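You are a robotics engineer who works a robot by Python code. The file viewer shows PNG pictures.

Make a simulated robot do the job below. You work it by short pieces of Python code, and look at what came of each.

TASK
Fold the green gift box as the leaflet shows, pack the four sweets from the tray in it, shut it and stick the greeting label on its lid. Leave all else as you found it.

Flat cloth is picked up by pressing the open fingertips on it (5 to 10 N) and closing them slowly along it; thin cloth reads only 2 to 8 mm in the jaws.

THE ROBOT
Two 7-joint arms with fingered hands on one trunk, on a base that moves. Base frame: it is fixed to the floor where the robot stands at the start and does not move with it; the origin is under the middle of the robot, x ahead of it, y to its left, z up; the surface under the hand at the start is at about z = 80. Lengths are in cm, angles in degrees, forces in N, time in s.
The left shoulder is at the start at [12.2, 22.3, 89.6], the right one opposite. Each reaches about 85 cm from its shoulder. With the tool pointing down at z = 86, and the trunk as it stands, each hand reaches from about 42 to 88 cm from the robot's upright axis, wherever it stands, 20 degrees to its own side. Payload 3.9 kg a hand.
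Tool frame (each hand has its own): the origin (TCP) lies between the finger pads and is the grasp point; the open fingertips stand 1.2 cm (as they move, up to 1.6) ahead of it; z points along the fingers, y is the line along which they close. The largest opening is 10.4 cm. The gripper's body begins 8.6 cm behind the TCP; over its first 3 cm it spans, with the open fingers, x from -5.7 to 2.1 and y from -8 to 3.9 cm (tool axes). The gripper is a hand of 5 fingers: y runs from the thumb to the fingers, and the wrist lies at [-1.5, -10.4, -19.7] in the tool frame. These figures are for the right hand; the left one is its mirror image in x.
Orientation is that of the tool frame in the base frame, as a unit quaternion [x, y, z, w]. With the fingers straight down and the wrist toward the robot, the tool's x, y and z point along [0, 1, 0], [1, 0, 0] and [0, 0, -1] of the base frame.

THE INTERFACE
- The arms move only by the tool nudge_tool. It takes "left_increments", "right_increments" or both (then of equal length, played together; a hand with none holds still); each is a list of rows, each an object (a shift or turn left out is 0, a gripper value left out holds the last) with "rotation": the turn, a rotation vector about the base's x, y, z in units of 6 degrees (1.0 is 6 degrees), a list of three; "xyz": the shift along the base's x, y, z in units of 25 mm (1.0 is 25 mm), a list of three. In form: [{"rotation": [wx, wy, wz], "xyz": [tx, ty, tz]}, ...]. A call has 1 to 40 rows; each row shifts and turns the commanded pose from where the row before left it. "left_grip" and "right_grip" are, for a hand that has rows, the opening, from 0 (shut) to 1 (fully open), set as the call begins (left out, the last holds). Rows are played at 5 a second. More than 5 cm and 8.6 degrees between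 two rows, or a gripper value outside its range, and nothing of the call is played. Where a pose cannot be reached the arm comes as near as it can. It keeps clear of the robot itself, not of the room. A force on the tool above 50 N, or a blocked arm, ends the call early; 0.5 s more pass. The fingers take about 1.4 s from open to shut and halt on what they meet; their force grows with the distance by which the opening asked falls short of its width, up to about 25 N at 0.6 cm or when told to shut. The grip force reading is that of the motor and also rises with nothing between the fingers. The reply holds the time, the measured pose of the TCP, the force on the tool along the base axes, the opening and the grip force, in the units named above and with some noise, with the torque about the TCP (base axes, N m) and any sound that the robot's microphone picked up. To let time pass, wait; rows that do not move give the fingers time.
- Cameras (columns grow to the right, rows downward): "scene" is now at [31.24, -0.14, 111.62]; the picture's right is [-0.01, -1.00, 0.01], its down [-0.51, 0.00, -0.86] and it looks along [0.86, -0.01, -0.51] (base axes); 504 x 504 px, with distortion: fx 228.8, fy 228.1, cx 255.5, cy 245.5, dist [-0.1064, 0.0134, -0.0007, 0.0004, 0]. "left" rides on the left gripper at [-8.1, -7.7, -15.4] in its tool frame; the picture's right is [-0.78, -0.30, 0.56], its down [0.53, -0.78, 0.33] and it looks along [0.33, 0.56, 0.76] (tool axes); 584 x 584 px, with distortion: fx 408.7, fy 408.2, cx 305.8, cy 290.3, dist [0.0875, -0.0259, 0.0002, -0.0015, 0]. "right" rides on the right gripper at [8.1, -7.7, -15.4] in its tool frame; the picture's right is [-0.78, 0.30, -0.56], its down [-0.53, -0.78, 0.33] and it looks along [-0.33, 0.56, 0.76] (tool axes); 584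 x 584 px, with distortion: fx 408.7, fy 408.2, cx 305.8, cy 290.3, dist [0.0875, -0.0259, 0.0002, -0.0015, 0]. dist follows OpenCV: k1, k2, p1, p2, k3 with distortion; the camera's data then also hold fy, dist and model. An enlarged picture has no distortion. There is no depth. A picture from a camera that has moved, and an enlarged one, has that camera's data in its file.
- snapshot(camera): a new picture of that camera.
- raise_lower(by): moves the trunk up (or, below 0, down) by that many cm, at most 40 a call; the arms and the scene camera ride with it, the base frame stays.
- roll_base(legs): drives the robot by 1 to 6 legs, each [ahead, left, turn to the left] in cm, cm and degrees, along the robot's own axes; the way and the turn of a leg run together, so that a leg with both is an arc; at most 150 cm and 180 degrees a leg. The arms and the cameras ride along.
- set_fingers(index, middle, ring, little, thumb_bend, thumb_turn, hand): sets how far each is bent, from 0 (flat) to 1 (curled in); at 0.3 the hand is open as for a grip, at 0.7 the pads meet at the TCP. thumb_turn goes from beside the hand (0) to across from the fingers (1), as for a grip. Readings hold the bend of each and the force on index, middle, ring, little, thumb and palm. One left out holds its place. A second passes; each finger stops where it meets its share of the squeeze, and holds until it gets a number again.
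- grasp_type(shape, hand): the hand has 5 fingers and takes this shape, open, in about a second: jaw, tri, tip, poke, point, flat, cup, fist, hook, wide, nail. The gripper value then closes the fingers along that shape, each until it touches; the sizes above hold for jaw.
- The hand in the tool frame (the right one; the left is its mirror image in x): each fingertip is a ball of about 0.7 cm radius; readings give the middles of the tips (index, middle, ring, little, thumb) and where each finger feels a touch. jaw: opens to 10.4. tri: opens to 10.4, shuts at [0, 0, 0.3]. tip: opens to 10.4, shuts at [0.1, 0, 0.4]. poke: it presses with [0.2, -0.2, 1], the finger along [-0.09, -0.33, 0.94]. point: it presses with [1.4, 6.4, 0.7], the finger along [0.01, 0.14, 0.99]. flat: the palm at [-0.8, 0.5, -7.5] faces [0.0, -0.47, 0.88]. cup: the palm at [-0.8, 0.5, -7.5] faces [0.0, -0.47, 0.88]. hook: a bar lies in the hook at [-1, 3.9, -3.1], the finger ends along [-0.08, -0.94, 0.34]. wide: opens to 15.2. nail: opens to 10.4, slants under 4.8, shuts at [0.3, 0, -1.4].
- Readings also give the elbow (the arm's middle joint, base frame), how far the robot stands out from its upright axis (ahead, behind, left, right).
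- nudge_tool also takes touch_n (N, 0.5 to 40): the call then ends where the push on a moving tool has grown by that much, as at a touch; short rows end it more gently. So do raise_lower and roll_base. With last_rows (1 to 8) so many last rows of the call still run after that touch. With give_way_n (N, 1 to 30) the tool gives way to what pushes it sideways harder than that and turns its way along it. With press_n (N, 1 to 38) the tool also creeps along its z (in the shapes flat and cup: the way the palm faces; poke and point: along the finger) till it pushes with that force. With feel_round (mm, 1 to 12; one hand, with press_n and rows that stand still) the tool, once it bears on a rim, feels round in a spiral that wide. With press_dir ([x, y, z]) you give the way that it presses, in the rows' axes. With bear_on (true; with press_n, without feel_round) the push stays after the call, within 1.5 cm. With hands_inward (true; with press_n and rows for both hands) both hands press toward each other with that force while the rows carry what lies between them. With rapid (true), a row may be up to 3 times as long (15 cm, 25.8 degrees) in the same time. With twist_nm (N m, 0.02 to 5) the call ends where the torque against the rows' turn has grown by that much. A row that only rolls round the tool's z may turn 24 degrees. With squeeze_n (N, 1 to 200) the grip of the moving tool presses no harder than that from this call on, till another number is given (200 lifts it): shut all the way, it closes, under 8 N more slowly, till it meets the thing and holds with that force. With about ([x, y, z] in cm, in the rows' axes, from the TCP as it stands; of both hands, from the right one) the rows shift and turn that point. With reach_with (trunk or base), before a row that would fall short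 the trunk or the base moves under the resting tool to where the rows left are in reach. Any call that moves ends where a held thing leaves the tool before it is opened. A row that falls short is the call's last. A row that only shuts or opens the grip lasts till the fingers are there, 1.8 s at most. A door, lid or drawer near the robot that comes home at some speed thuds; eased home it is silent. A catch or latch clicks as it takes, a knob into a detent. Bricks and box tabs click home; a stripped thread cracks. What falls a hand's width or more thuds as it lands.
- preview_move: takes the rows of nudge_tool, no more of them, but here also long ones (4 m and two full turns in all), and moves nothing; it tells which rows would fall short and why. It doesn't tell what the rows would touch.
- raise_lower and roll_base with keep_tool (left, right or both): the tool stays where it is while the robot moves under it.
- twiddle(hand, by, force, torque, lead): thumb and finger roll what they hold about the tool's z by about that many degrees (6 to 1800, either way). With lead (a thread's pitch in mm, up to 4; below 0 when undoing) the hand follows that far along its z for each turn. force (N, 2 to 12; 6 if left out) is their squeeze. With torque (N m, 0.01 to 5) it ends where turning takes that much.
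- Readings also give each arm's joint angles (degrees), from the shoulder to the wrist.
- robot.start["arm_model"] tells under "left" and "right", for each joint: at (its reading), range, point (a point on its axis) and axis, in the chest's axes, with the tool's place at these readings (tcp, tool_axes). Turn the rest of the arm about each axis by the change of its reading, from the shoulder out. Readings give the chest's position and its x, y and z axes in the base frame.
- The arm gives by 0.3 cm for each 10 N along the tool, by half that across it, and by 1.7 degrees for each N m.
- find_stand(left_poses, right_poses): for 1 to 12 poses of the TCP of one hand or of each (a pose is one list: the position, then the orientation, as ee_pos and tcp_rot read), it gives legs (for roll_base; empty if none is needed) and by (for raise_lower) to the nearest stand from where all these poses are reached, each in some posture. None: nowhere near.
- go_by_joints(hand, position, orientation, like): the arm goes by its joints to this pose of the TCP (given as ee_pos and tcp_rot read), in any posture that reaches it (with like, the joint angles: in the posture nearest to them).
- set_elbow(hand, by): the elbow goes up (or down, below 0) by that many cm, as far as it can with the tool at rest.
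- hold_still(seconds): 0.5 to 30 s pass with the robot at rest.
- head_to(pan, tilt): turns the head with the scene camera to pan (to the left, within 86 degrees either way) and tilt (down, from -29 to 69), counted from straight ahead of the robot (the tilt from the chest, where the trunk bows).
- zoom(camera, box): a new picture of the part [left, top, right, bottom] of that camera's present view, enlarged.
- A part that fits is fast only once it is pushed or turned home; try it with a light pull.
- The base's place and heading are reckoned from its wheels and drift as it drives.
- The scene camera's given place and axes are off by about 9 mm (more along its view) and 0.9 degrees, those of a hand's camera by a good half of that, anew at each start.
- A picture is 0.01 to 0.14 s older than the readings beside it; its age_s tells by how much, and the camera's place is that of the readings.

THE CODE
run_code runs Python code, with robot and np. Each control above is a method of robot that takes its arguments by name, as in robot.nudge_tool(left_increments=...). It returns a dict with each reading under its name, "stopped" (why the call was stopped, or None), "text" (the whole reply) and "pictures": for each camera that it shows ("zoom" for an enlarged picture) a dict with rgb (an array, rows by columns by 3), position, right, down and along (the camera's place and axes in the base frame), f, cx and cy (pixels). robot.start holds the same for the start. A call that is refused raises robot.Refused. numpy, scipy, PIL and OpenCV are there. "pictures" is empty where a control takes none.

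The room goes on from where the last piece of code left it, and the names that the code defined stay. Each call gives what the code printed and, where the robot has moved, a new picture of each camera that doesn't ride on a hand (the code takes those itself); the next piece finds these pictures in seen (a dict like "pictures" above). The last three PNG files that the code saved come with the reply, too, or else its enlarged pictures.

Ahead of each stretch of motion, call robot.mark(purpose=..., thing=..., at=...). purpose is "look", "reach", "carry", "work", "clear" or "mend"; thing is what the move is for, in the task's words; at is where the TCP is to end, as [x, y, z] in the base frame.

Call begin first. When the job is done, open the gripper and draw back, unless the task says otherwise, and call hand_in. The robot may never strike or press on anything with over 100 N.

Request:
begin()

```text
The code runs in /workdir/runs/start0.
t: 0.0
left_ee_pos: [56.93, 20.3, 105.9]
left_tcp_rot: [0.707, 0.707, -0.001, -0.001]
left_force: [0.8, -0.3, -0.2]
left_moment: [0.01, -0.01, 0.01]
left_gripper_width: 10.39
left_finger_force: 0.1
left_shape: jaw
left_bend: [0.3, 0.3, 0.3, 0.3, 0.3, 0.97]
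left_finger forces: [0.0, 0.0, 0.0, 0.0, 0.1, 0.0]
left_fingertips: [[-0.61, 5.85, 0.23], [1.06, 5.88, 0.36], [2.77, 6.03, 0.0], [4.25, 5.73, -1.81], [0.06, -5.91, 0.15]]
left_joint angles: [139.1, 34.8, -56.8, 84.8, 77.1, -115.2, 44.3]
left_elbow: [36.72, 39.64, 102.72]
right_ee_pos: [41.45, -14.0, 108.52]
right_tcp_rot: [0.708, 0.706, 0.0, 0.0]
right_force: [0.9, 0.6, 0.4]
right_moment: [0.0, 0.03, -0.02]
right_gripper_width: 10.35
right_finger_force: 0.1
right_shape: jaw
right_bend: [0.3, 0.3, 0.3, 0.3, 0.3, 0.97]
right_finger forces: [0.0, 0.0, 0.1, 0.0, 0.1, 0.1]
right_fingertips: [[0.64, 5.84, 0.3], [-1.04, 5.93, 0.48], [-2.77, 5.92, -0.06], [-4.22, 5.74, -1.88], [-0.1, -5.94, 0.21]]
right_joint angles: [161.9, 36.8, -68.8, 101.8, 105.9, -115.0, 70.3]
right_elbow: [29.78, -40.52, 110.7]
trunk travel left (down, up): [-5.0, 34.1]
robot x, y, heading: [0.34, 0.0, 0.0]
stands out: [64.6, 45.7, 47.7, 47.9]
chest position: [8.9, 0.04, 91.72]
chest axes: [[0.916, -0.0001, -0.4012], [0.0, 1.0, -0.0001], [0.4012, 0.0001, 0.916]]
head pan, tilt: [-0.8, 6.9]
at 0 s; pictures: scene
```

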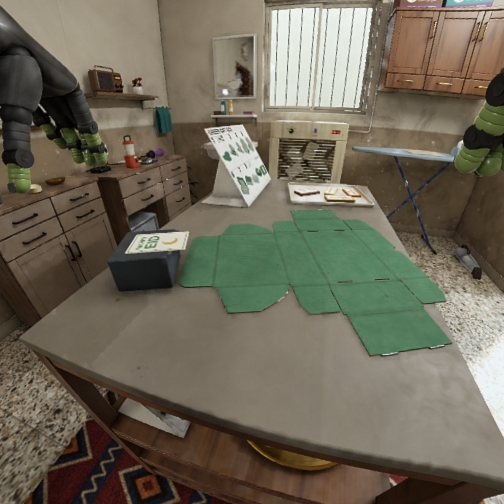

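```python
from PIL import Image
import cv2, json
def sv(p,name,scale=1):
    im=Image.fromarray(np.asarray(p['rgb']).astype(np.uint8))
    if scale!=1: im=im.resize((int(im.width*scale),int(im.height*scale)),Image.LANCZOS)
    im.save(name)
print(robot.start.keys())
print({k:(v if k!='rgb' else v.shape) for k,v in robot.start['pictures']['scene'].items()})
z1=robot.zoom(camera='scene',box=[190,115,290,215])
print(z1['text'])
print({k:(v if k!='rgb' else v.shape) for k,v in z1['pictures']['zoom'].items()})
sv(z1['pictures']['zoom'],'a.png',1.5)
l=robot.snapshot(camera='left'); sv(l['pictures']['left'],'b.png')
r=robot.snapshot(camera='right'); sv(r['pictures']['right'],'c.png')
print(json.dumps(robot.start['arm_model']))
```

```text
dict_keys(['stopped', 'text', 't', 'left_ee_pos', 'left_tcp_rot', 'left_force', 'left_moment', 'left_gripper_width', 'left_finger_force', 'left_shape', 'left_bend', 'left_finger forces', 'left_fingertips', 'left_joint angles', 'left_elbow', 'right_ee_pos', 'right_tcp_rot', 'right_force', 'right_moment', 'right_gripper_width', 'right_finger_force', 'right_shape', 'right_bend', 'right_finger forces', 'right_fingertips', 'right_joint angles', 'right_elbow', 'trunk travel left (down, up)', 'robot x, y, heading', 'stands out', 'chest position', 'chest axes', 'head pan, tilt', 'pictures', 'arm_model'])
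{'position': array([ 31.24,  -0.14, 111.62]), 'right': array([-0.0133, -0.9999,  0.006 ]), 'down': array([-0.5079,  0.0016, -0.8614]), 'along': array([ 0.8613, -0.0145, -0.5079]), 'f': 228.8, 'cx': 255.5, 'cy': 245.5, 'fy': 228.1, 'dist': array([-0.1064,  0.0134, -0.0007,  0.0004,  0.    ]), 'model': 'radial', 'age_s': 0.019, 'rgb': (504, 504, 3)}
4.75 times; it has an f, cx and cy of its own
{'position': array([ 31.24,  -0.14, 111.62]), 'right': array([-0.0133, -0.9999,  0.006 ]), 'down': array([-0.5079,  0.0016, -0.8614]), 'along': array([ 0.8613, -0.0145, -0.5079]), 'f': 1086.2, 'cx': 329.8, 'cy': 649.7, 'age_s': 0.019, 'rgb': (504, 504, 3)}
{"left": {"at": [139.15, 34.84, -56.78, 84.82, 77.09, -115.2, 44.33], "range": [[-66.0, 170.0], [-23.0, 147.0], [-147.0, 147.0], [2.0, 144.0], [-164.0, 164.0], [-115.0, 115.0], [-172.0, 172.0]], "point": [[3.91, 15.34, -0.54], [3.91, 22.29, -0.53], [9.17, 27.91, 5.59], [21.23, 39.63, 21.3], [21.77, 34.77, 29.89], [20.64, 21.77, 45.78], [25.44, 21.77, 43.09]], "axis": [[0.0001, -1.0, -0.0001], [-0.7585, -0.0001, 0.6517], [-0.5348, -0.5712, -0.6226], [0.8385, -0.4496, -0.3078], [0.0554, 0.6324, -0.7726], [-0.3411, -0.7153, -0.6099], [-0.8727, -0.0003, 0.4883]], "slides": [false, false, false, false, false, false, false], "tcp": [38.14, 20.27, 31.94], "tool_axes": [[-0.0002, 1.0, 0.0001], [0.9152, 0.0001, 0.4031], [0.4031, 0.0002, -0.9152]]}, "right": {"at": [161.94, 36.84, -68.82, 101.83, 105.94, -115.01, 70.33], "range": [[-66.0, 170.0], [-23.0, 147.0], [-147.0, 147.0], [2.0, 144.0], [-164.0, 164.0], [-115.0, 115.0], [-172.0, 172.0]], "point": [[3.92, -15.37, -0.54], [3.92, -22.32, -0.54], [6.33, -28.21, 6.95], [11.62, -40.47, 25.7], [9.91, -33.08, 32.03], [5.4, -15.54, 41.77], [10.2, -15.54, 39.08]], "axis": [[0.0001, -1.0, -0.0001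], [0.9517, 0.0001, -0.3069], [0.2456, -0.5997, 0.7616], [-0.9539, -0.2893, 0.0799], [-0.2191, 0.8532, 0.4734], [0.4592, -0.3379, 0.8216], [0.8728, -0.0007, -0.4881]], "slides": [false, false, false, false, false, false, false], "tcp": [22.92, -14.05, 27.93], "tool_axes": [[0.0013, 1.0, 0.0009], [0.9151, -0.0015, 0.4033], [0.4033, 0.0003, -0.9151]]}}
at 0 s; pictures: a.png, b.png, c.png
```

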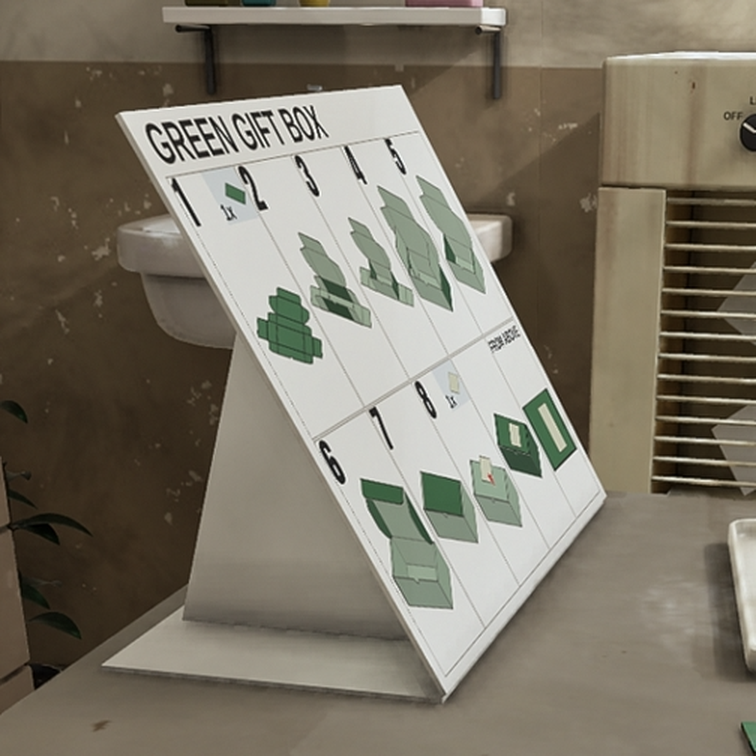

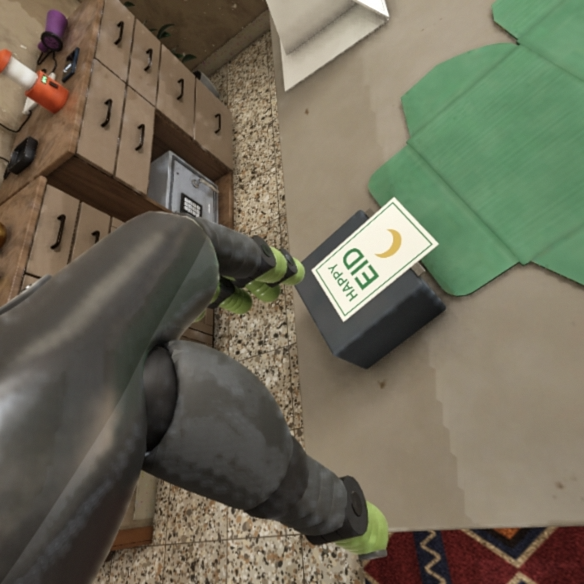

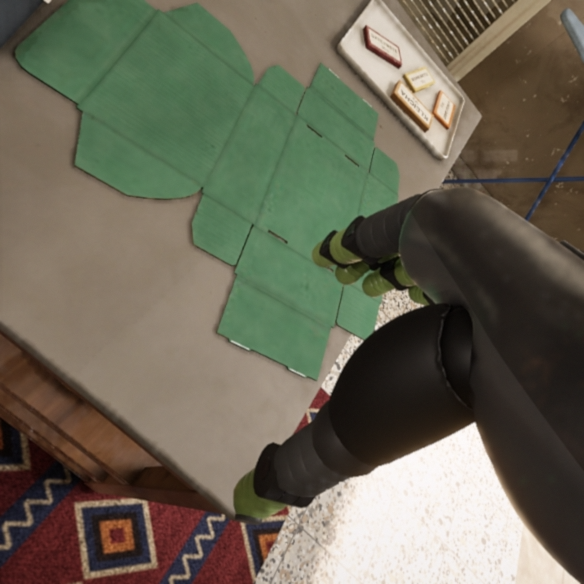

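```python
def zm(cam,box):
    r=robot.zoom(camera=cam,box=box); return r['pictures']['zoom']
def ray(p,u,v):
    # pixel -> ray in base
    if 'dist' in p:
        K=np.array([[p['f'],0,p['cx']],[0,p.get('fy',p['f']),p['cy']],[0,0,1]])
        xy=cv2.undistortPointsIter(np.array([[[u,v]]],float),K,np.array(p['dist']),None,None,(3,100,1e-9))[0,0]
    else:
        xy=np.array([(u-p['cx'])/p['f'],(v-p['cy'])/p.get('fy',p['f'])])
    d=p['right']*xy[0]+p['down']*xy[1]+p['along']
    return np.array(p['position'],float),d/np.linalg.norm(d)
def onz(p,u,v,z):
    o,d=ray(p,u,v); return o+d*(z-o[2])/d[2]
def proj(p,P):
    P=np.asarray(P,float); sh=P.shape[:-1]
    Q=P.reshape(-1,3)-p['position']
    Z=Q@p['along']; x=Q@p['right']/Z; y=Q@p['down']/Z
    if 'dist' in p:
        k1,k2,p1,p2,k3=p['dist']; r2=x*x+y*y
        f=1+k1*r2+k2*r2**2+k3*r2**3
        x,y=x*f+2*p1*x*y+p2*(r2+2*x*x), y*f+p1*(r2+2*y*y)+2*p2*x*y
    uv=np.stack([x*p['f']+p['cx'],y*p.get('fy',p['f'])+p['cy']],-1)
    uv[Z<=0]=-1e4
    return uv.reshape(sh+(2,))
def tri(rays):
    A=np.zeros((3,3));b=np.zeros(3)
    for o,d in rays:
        M=np.eye(3)-np.outer(d,d);A+=M;b+=M@o
    P=np.linalg.solve(A,b)
    return P,[np.linalg.norm(np.cross(P-o,d)) for o,d in rays]
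Z1=z1['pictures']['zoom']
za=zm('scene',[198,120,282,204]); 
# corners in Z1 (1.5 scale)
cs=np.array([[118,112],[401,86],[607,495],[444,700]])/1.5
acc=[]
for i in range(6):
    p=zm('scene',[198,122,284,208])
    rs=[ray(Z1,*c) for c in cs]
    uv=np.array([proj(p,o+d*50) for o,d in rs])
    H=cv2.getPerspectiveTransform(uv.astype(np.float32),np.float32([[0,0],[1500,0],[1500,1050],[0,1050]]))
    acc.append(cv2.warpPerspective(p['rgb'],H,(1500,1050),flags=cv2.INTER_CUBIC).astype(float))
Image.fromarray(np.mean(acc,0).astype(np.uint8)).save('a.png')
```

```text
at 0 s; pictures: a.png
```

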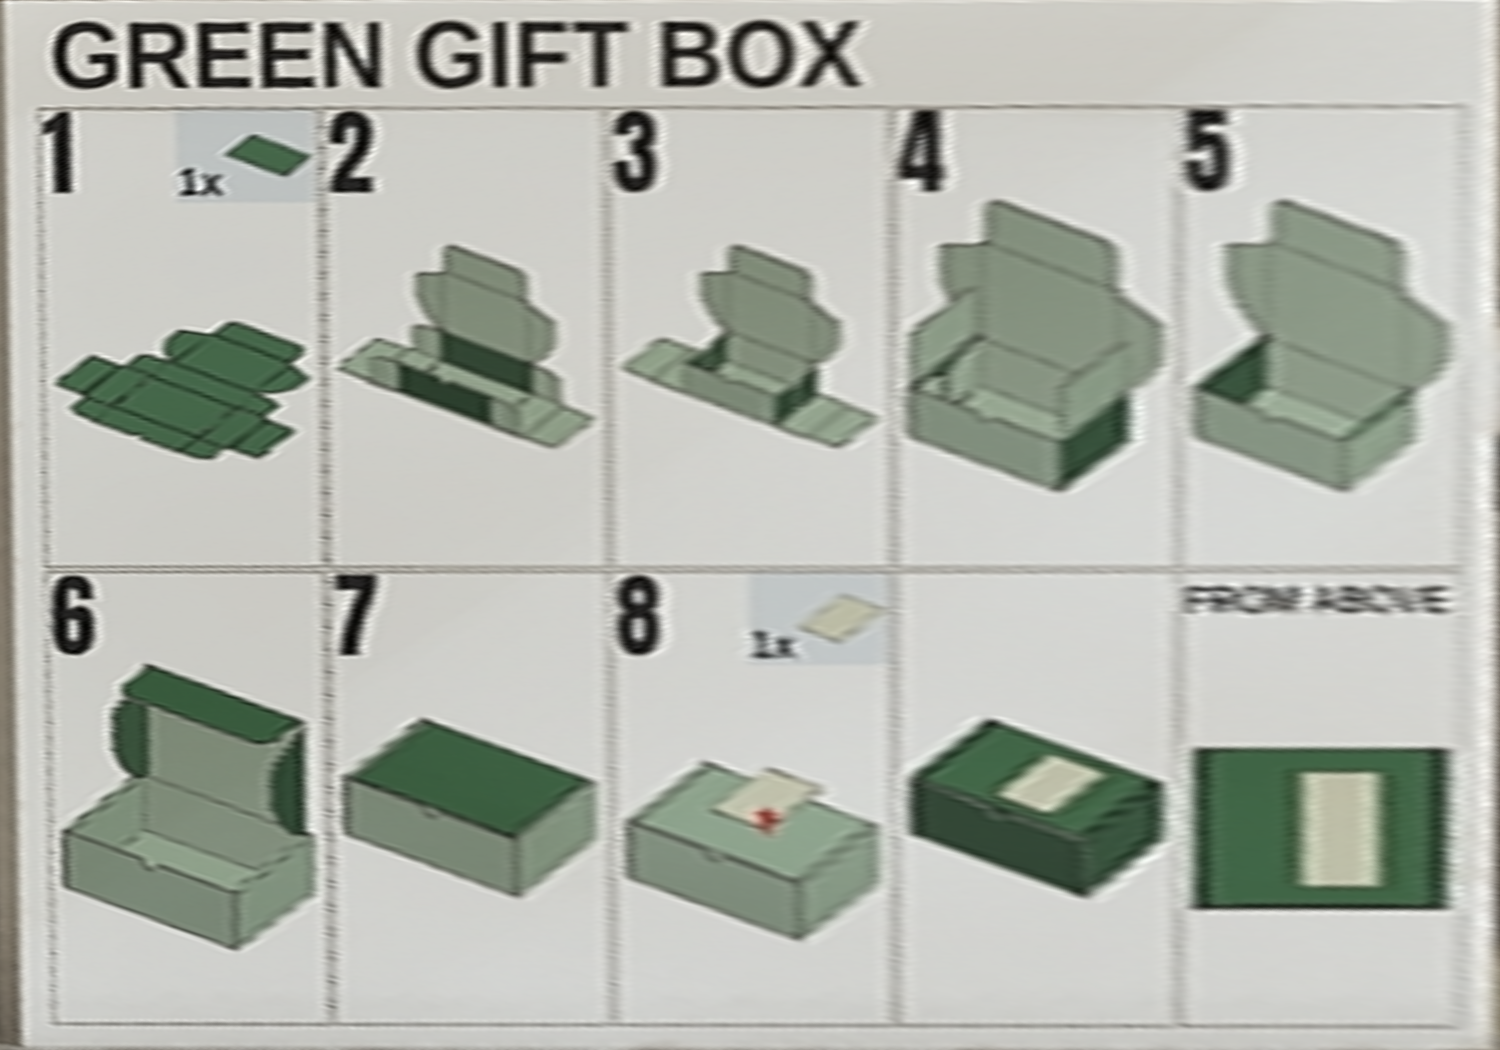

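```python
def rect_leaf(box,reg,scale,n=5):
    acc=[]
    for i in range(n):
        p=zm('scene',box)
        rs=[ray(Z1,*c) for c in cs]
        uv=np.array([proj(p,o+d*50) for o,d in rs])
        dst=(np.float32([[0,0],[1500,0],[1500,1050],[0,1050]])-np.float32(reg[:2]))*scale
        H=cv2.getPerspectiveTransform(uv.astype(np.float32),dst.astype(np.float32))
        acc.append(cv2.warpPerspective(p['rgb'],H,(int((reg[2]-reg[0])*scale),int((reg[3]-reg[1])*scale)),flags=cv2.INTER_CUBIC).astype(float))
    return np.mean(acc,0).astype(np.uint8)
Image.fromarray(rect_leaf([208,125,268,185],[30,100,1480,580],1.3)).save('a.png')
Image.fromarray(rect_leaf([222,150,278,206],[30,560,1480,1030],1.3)).save('b.png')
S0=robot.start['pictures']['scene']; L0=l['pictures']['left']; R0=r['pictures']['right']
p=zm('scene',[170,150,460,440]); sv(p,'c.png',2); ZS=p
```

```text
at 0 s; pictures: a.png, b.png, c.png
```

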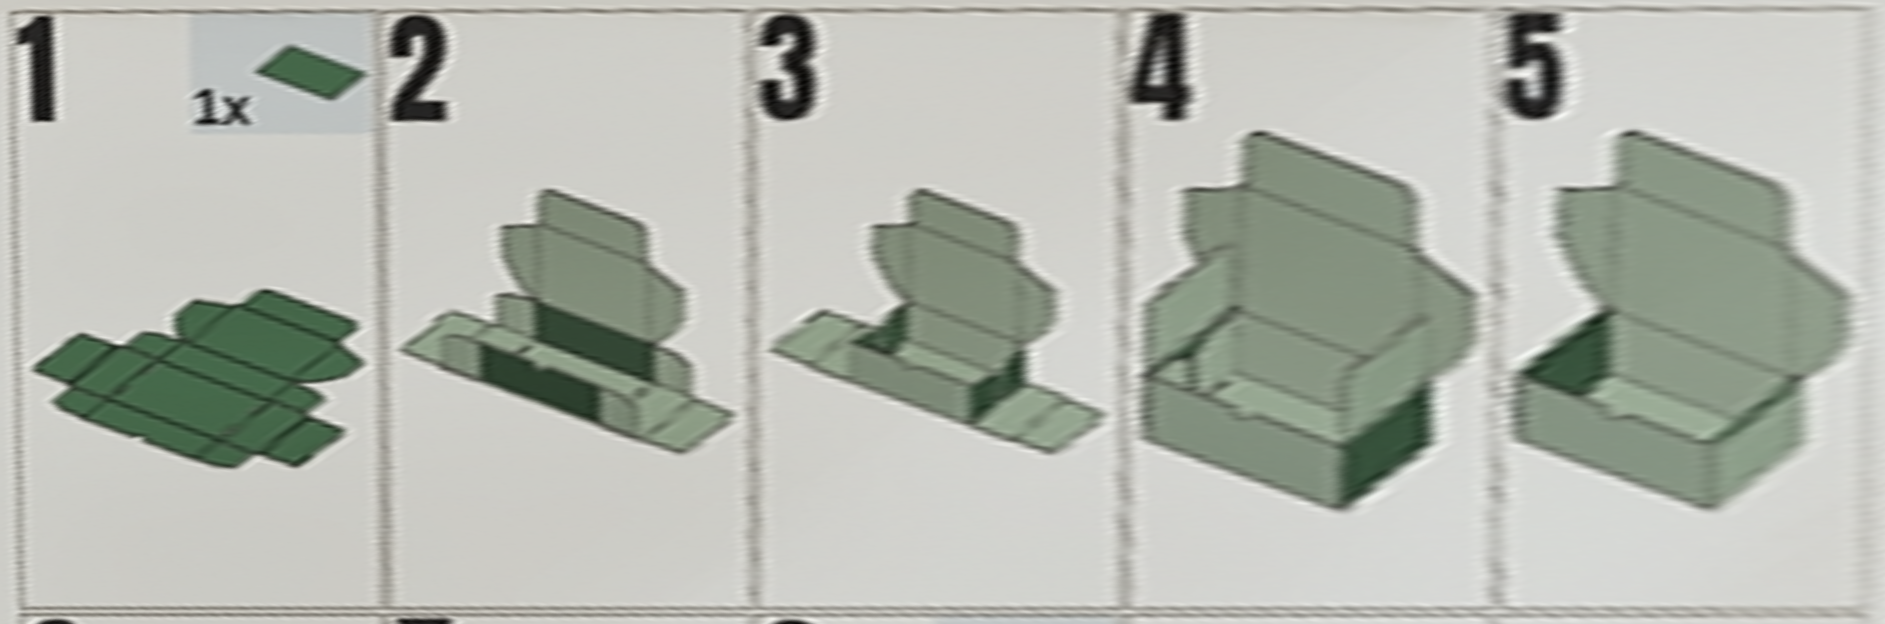

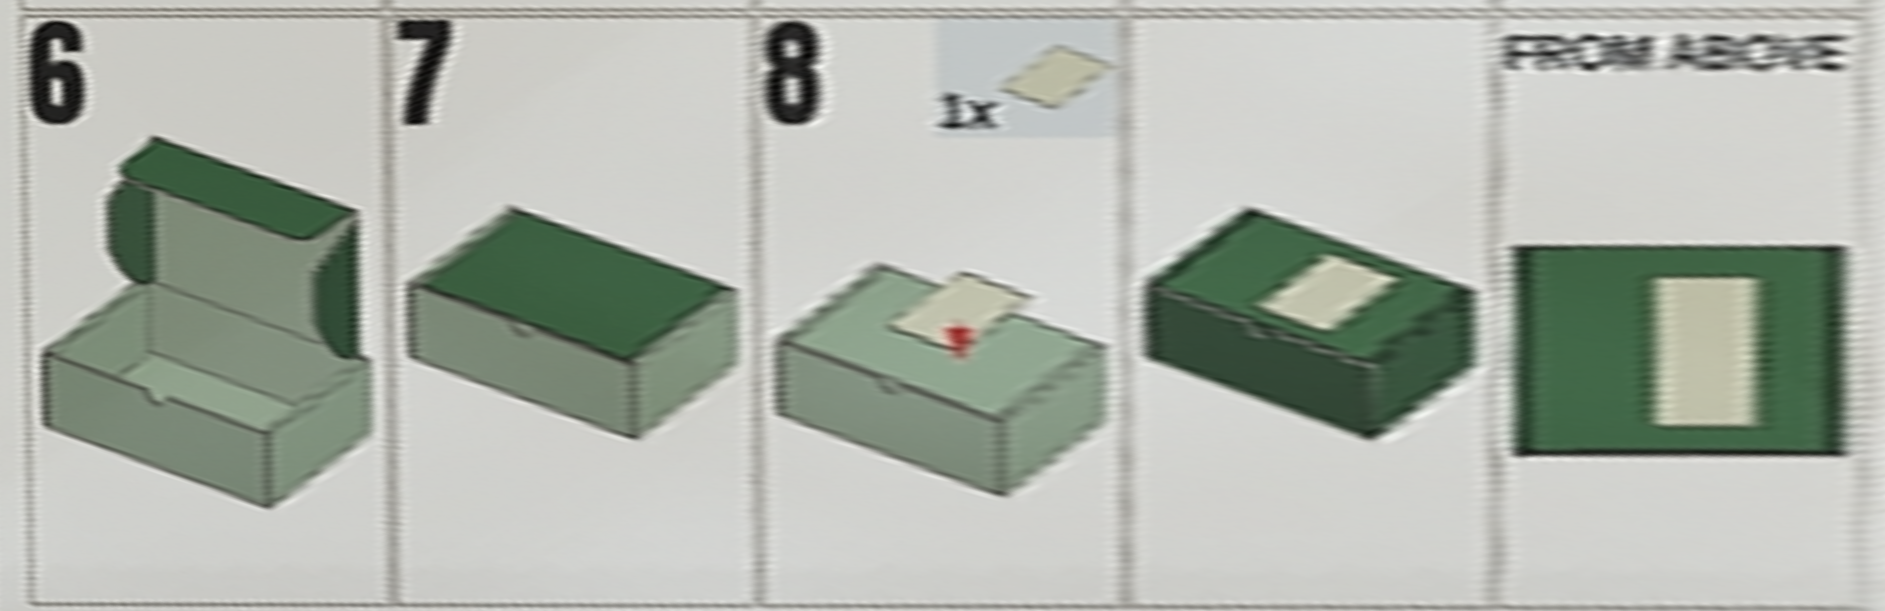

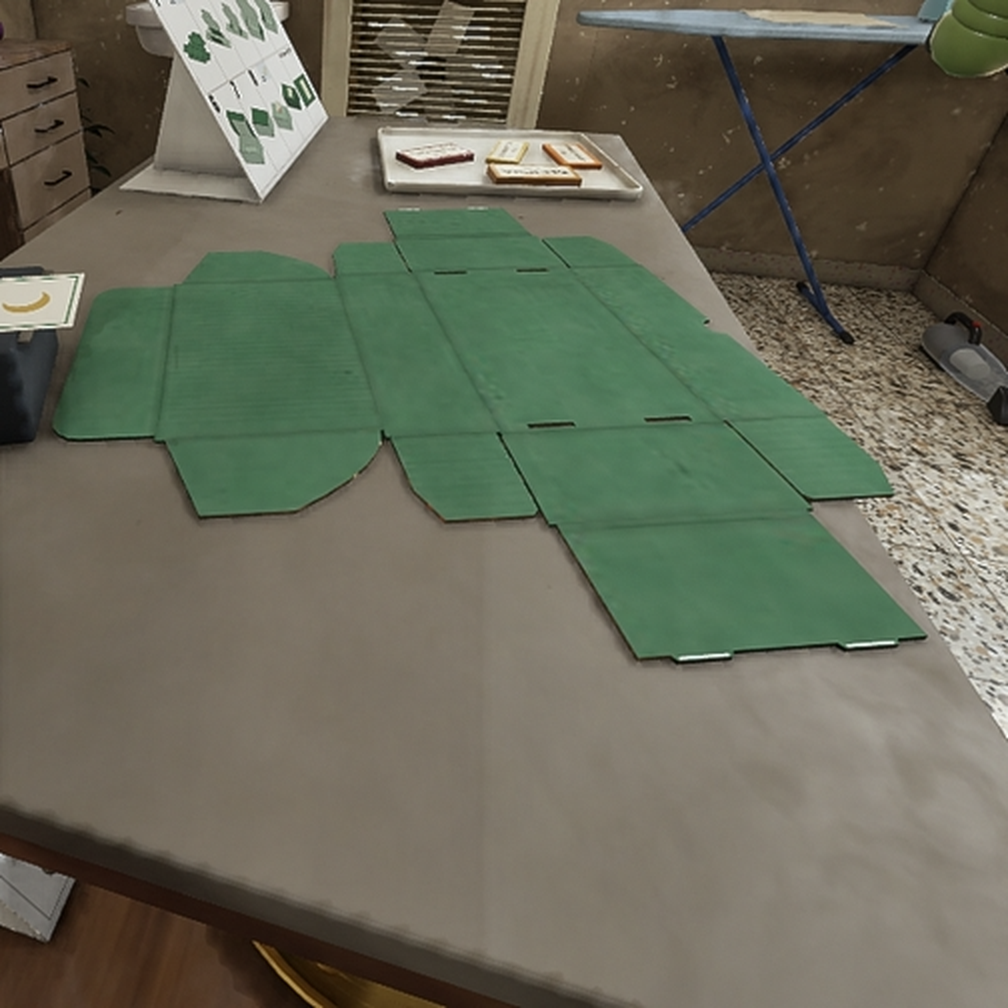

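```python
def ortho(p,z,xr,yr,res=12,grid=5):
    # image: up = +x, left = +y
    xs=np.arange(xr[1],xr[0],-1/res); ys=np.arange(yr[1],yr[0],-1/res)
    X,Y=np.meshgrid(xs,ys,indexing='ij')
    uv=proj(p,np.stack([X,Y,np.full_like(X,z)],-1)).astype(np.float32)
    im=cv2.remap(np.ascontiguousarray(p['rgb']),uv[...,0],uv[...,1],cv2.INTER_CUBIC)
    if grid:
        ov=im.copy()
        for x in range(int(np.ceil(xr[0]/grid))*grid,int(xr[1])+1,grid):
            v=int(round((xr[1]-x)*res)); cv2.line(ov,(0,v),(im.shape[1],v),(255,255,0),1); cv2.putText(im,str(x),(2,v-2),0,0.45,(255,255,255),1);cv2.putText(ov,str(x),(2,v-2),0,0.45,(255,255,255),1)
        for y in range(int(np.ceil(yr[0]/grid))*grid,int(yr[1])+1,grid):
            u=int(round((yr[1]-y)*res)); cv2.line(ov,(u,0),(u,im.shape[0]),(255,255,0),1); cv2.putText(im,str(y),(u+2,12),0,0.45,(255,255,255),1);cv2.putText(ov,str(y),(u+2,12),0,0.45,(255,255,255),1)
        im=cv2.addWeighted(im,0.75,ov,0.25,0)
    return im
# matches: ZS(2x) vs R0
m=[((638,657),(217,333)),((926,637),(317,380)),((199,516),(75,165)),((385,211),(320,63)),((445,520),(193,243)),((552,425),(277,237)),((450,272),(314,130)),((533,269),(351,159))]
for a,b in m:
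    print(tri([ray(ZS,a[0]/2,a[1]/2),ray(R0,*b)]))
m=[((199,516),None)]
Image.fromarray(ortho(S0,80,(35,130),(-45,45),11)).save('a.png')
Image.fromarray(ortho(R0,80,(35,130),(-45,45),11)).save('b.png')
Image.fromarray(ortho(L0,80,(35,130),(-45,45),11)).save('c.png')
```

```text
(array([ 50.82321979, -16.39436097,  82.72174608]), [np.float64(1.3026634351107955), np.float64(1.3026634351108073)])
(array([ 51.0392848 , -29.08120569,  84.24985369]), [np.float64(1.578867146434875), np.float64(1.5788671464348922)])
(array([62.65939391,  5.18858045, 78.31677768]), [np.float64(0.6823852788143732), np.float64(0.6823852788143757)])
(array([101.75547229, -11.78990798,  84.28234358]), [np.float64(1.2113779018754207), np.float64(1.2113779018754425)])
(array([59.83869608, -9.55745996, 81.58802337]), [np.float64(1.1526539048268747), np.float64(1.1526539048268583)])
(array([ 66.38796198, -17.81927423,  83.38792835]), [np.float64(1.2539331078121436), np.float64(1.253933107812152)])
(array([ 88.01099118, -15.94935466,  83.69693659]), [np.float64(1.2289553693158757), np.float64(1.2289553693158715)])
(array([ 86.88688934, -23.06166472,  84.75426675]), [np.float64(1.4278664316101932), np.float64(1.4278664316101957)])
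at 0 s; pictures: a.png, b.png, c.png
```

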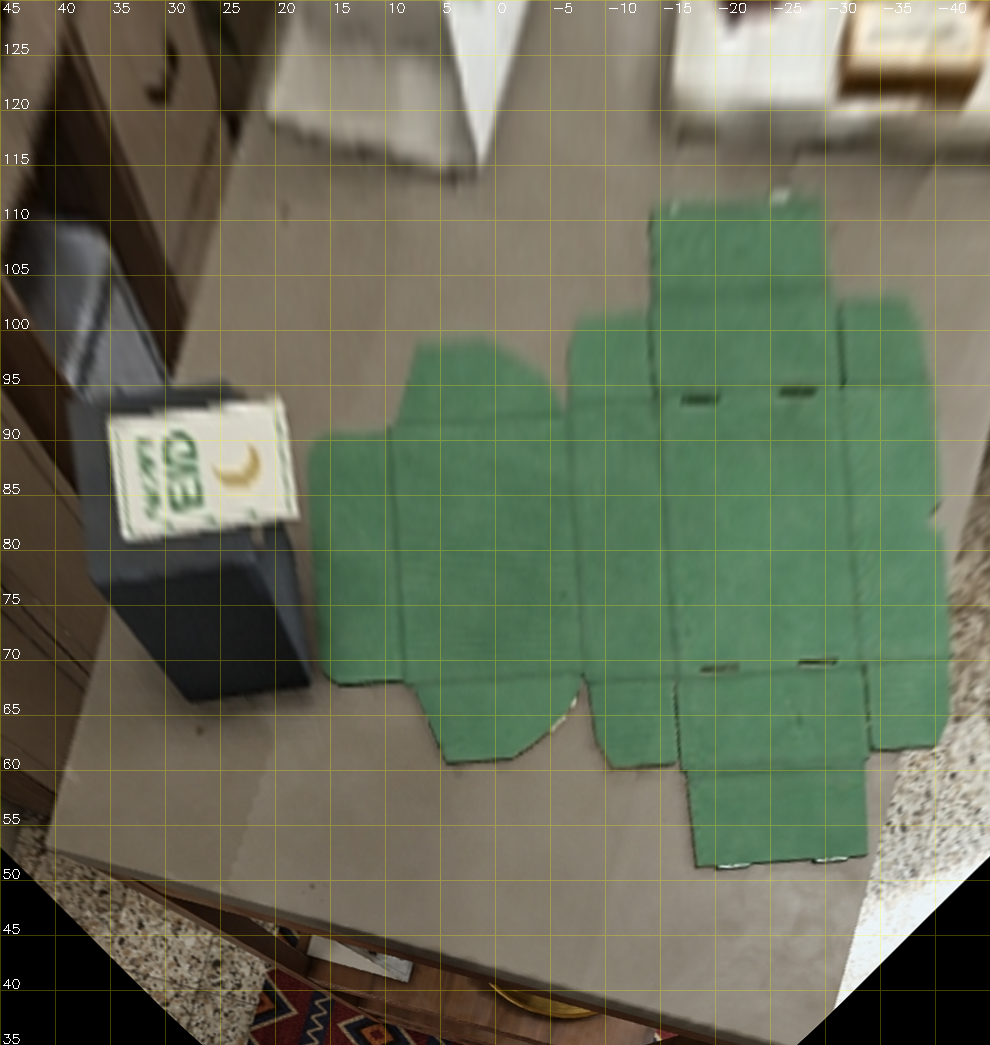

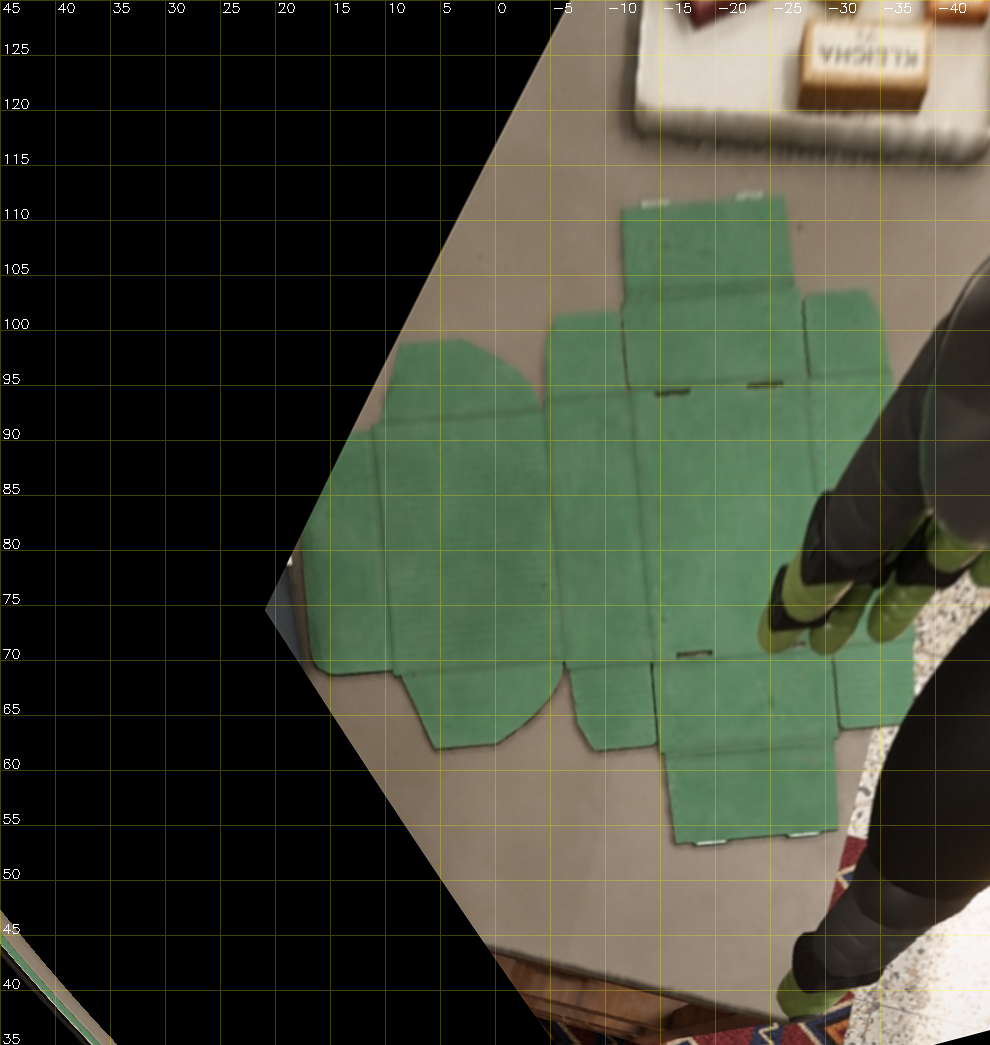

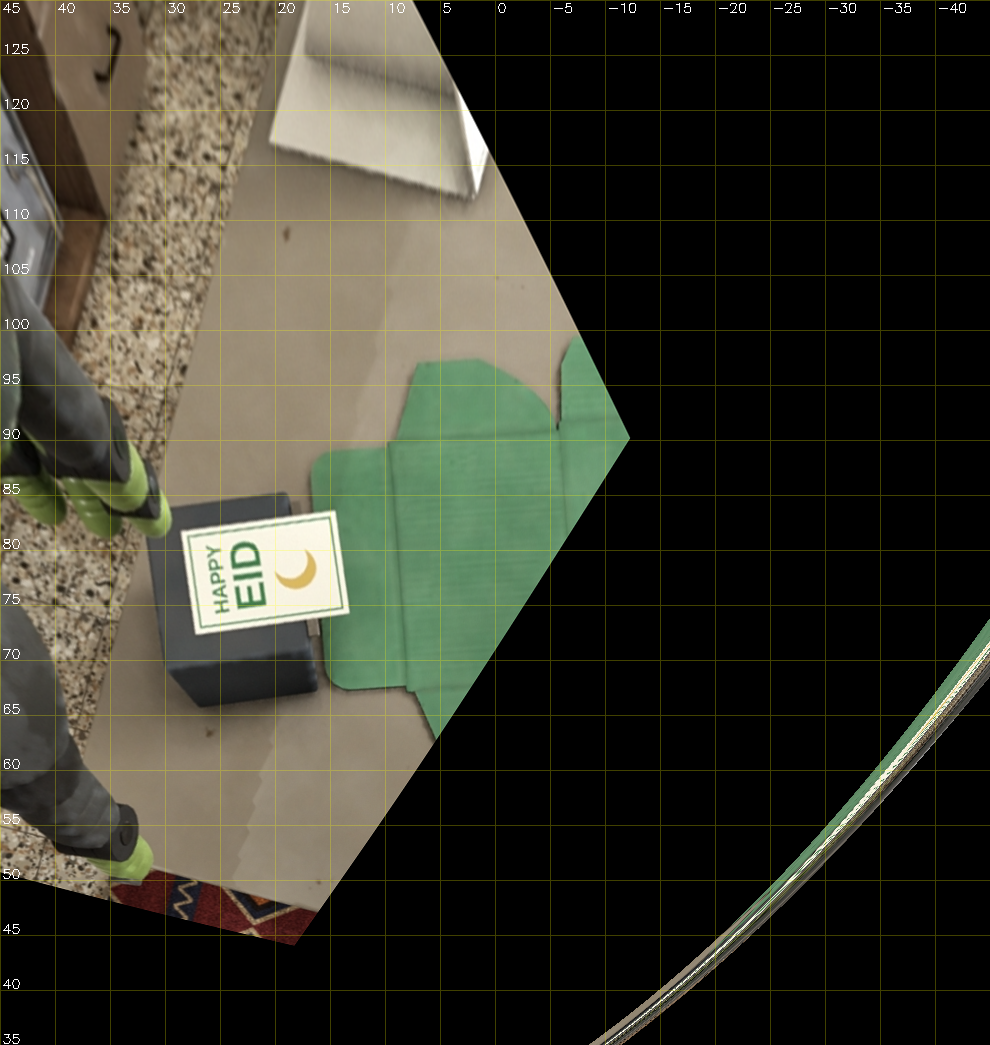

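```python
def tile(ps,name,cols=2,scale=1):
    ims=[np.asarray(p['rgb'] if isinstance(p,dict) else p) for p in ps]
    h=max(i.shape[0] for i in ims); w=max(i.shape[1] for i in ims)
    rows=(len(ims)+cols-1)//cols
    out=np.zeros((rows*h,cols*w,3),np.uint8)
    for k,i in enumerate(ims): out[(k//cols)*h:(k//cols)*h+i.shape[0],(k%cols)*w:(k%cols)*w+i.shape[1]]=i
    im=Image.fromarray(out)
    if scale!=1: im=im.resize((int(im.width*scale),int(im.height*scale)),Image.LANCZOS)
    im.save(name)
A=[zm('scene',[360,280,460,380]),zm('scene',[270,250,370,350]),zm('scene',[105,205,205,305]),zm('scene',[280,150,380,250])]
tile(A,'a.png',2,1.4)
B=[zm('right',[190,210,340,360]),zm('right',[220,440,320,540]),zm('right',[295,210,415,330]),zm('left',[310,465,410,565])]
tile(B,'b.png',2,1.2)
C=[zm('left',[285,180,475,370]),zm('right',[330,0,490,160]),zm('left',[205,220,315,330]),zm('right',[280,50,400,170])]
tile(C,'c.png',2,1.2)
```

```text
at 0 s; pictures: a.png, b.png, c.png
```

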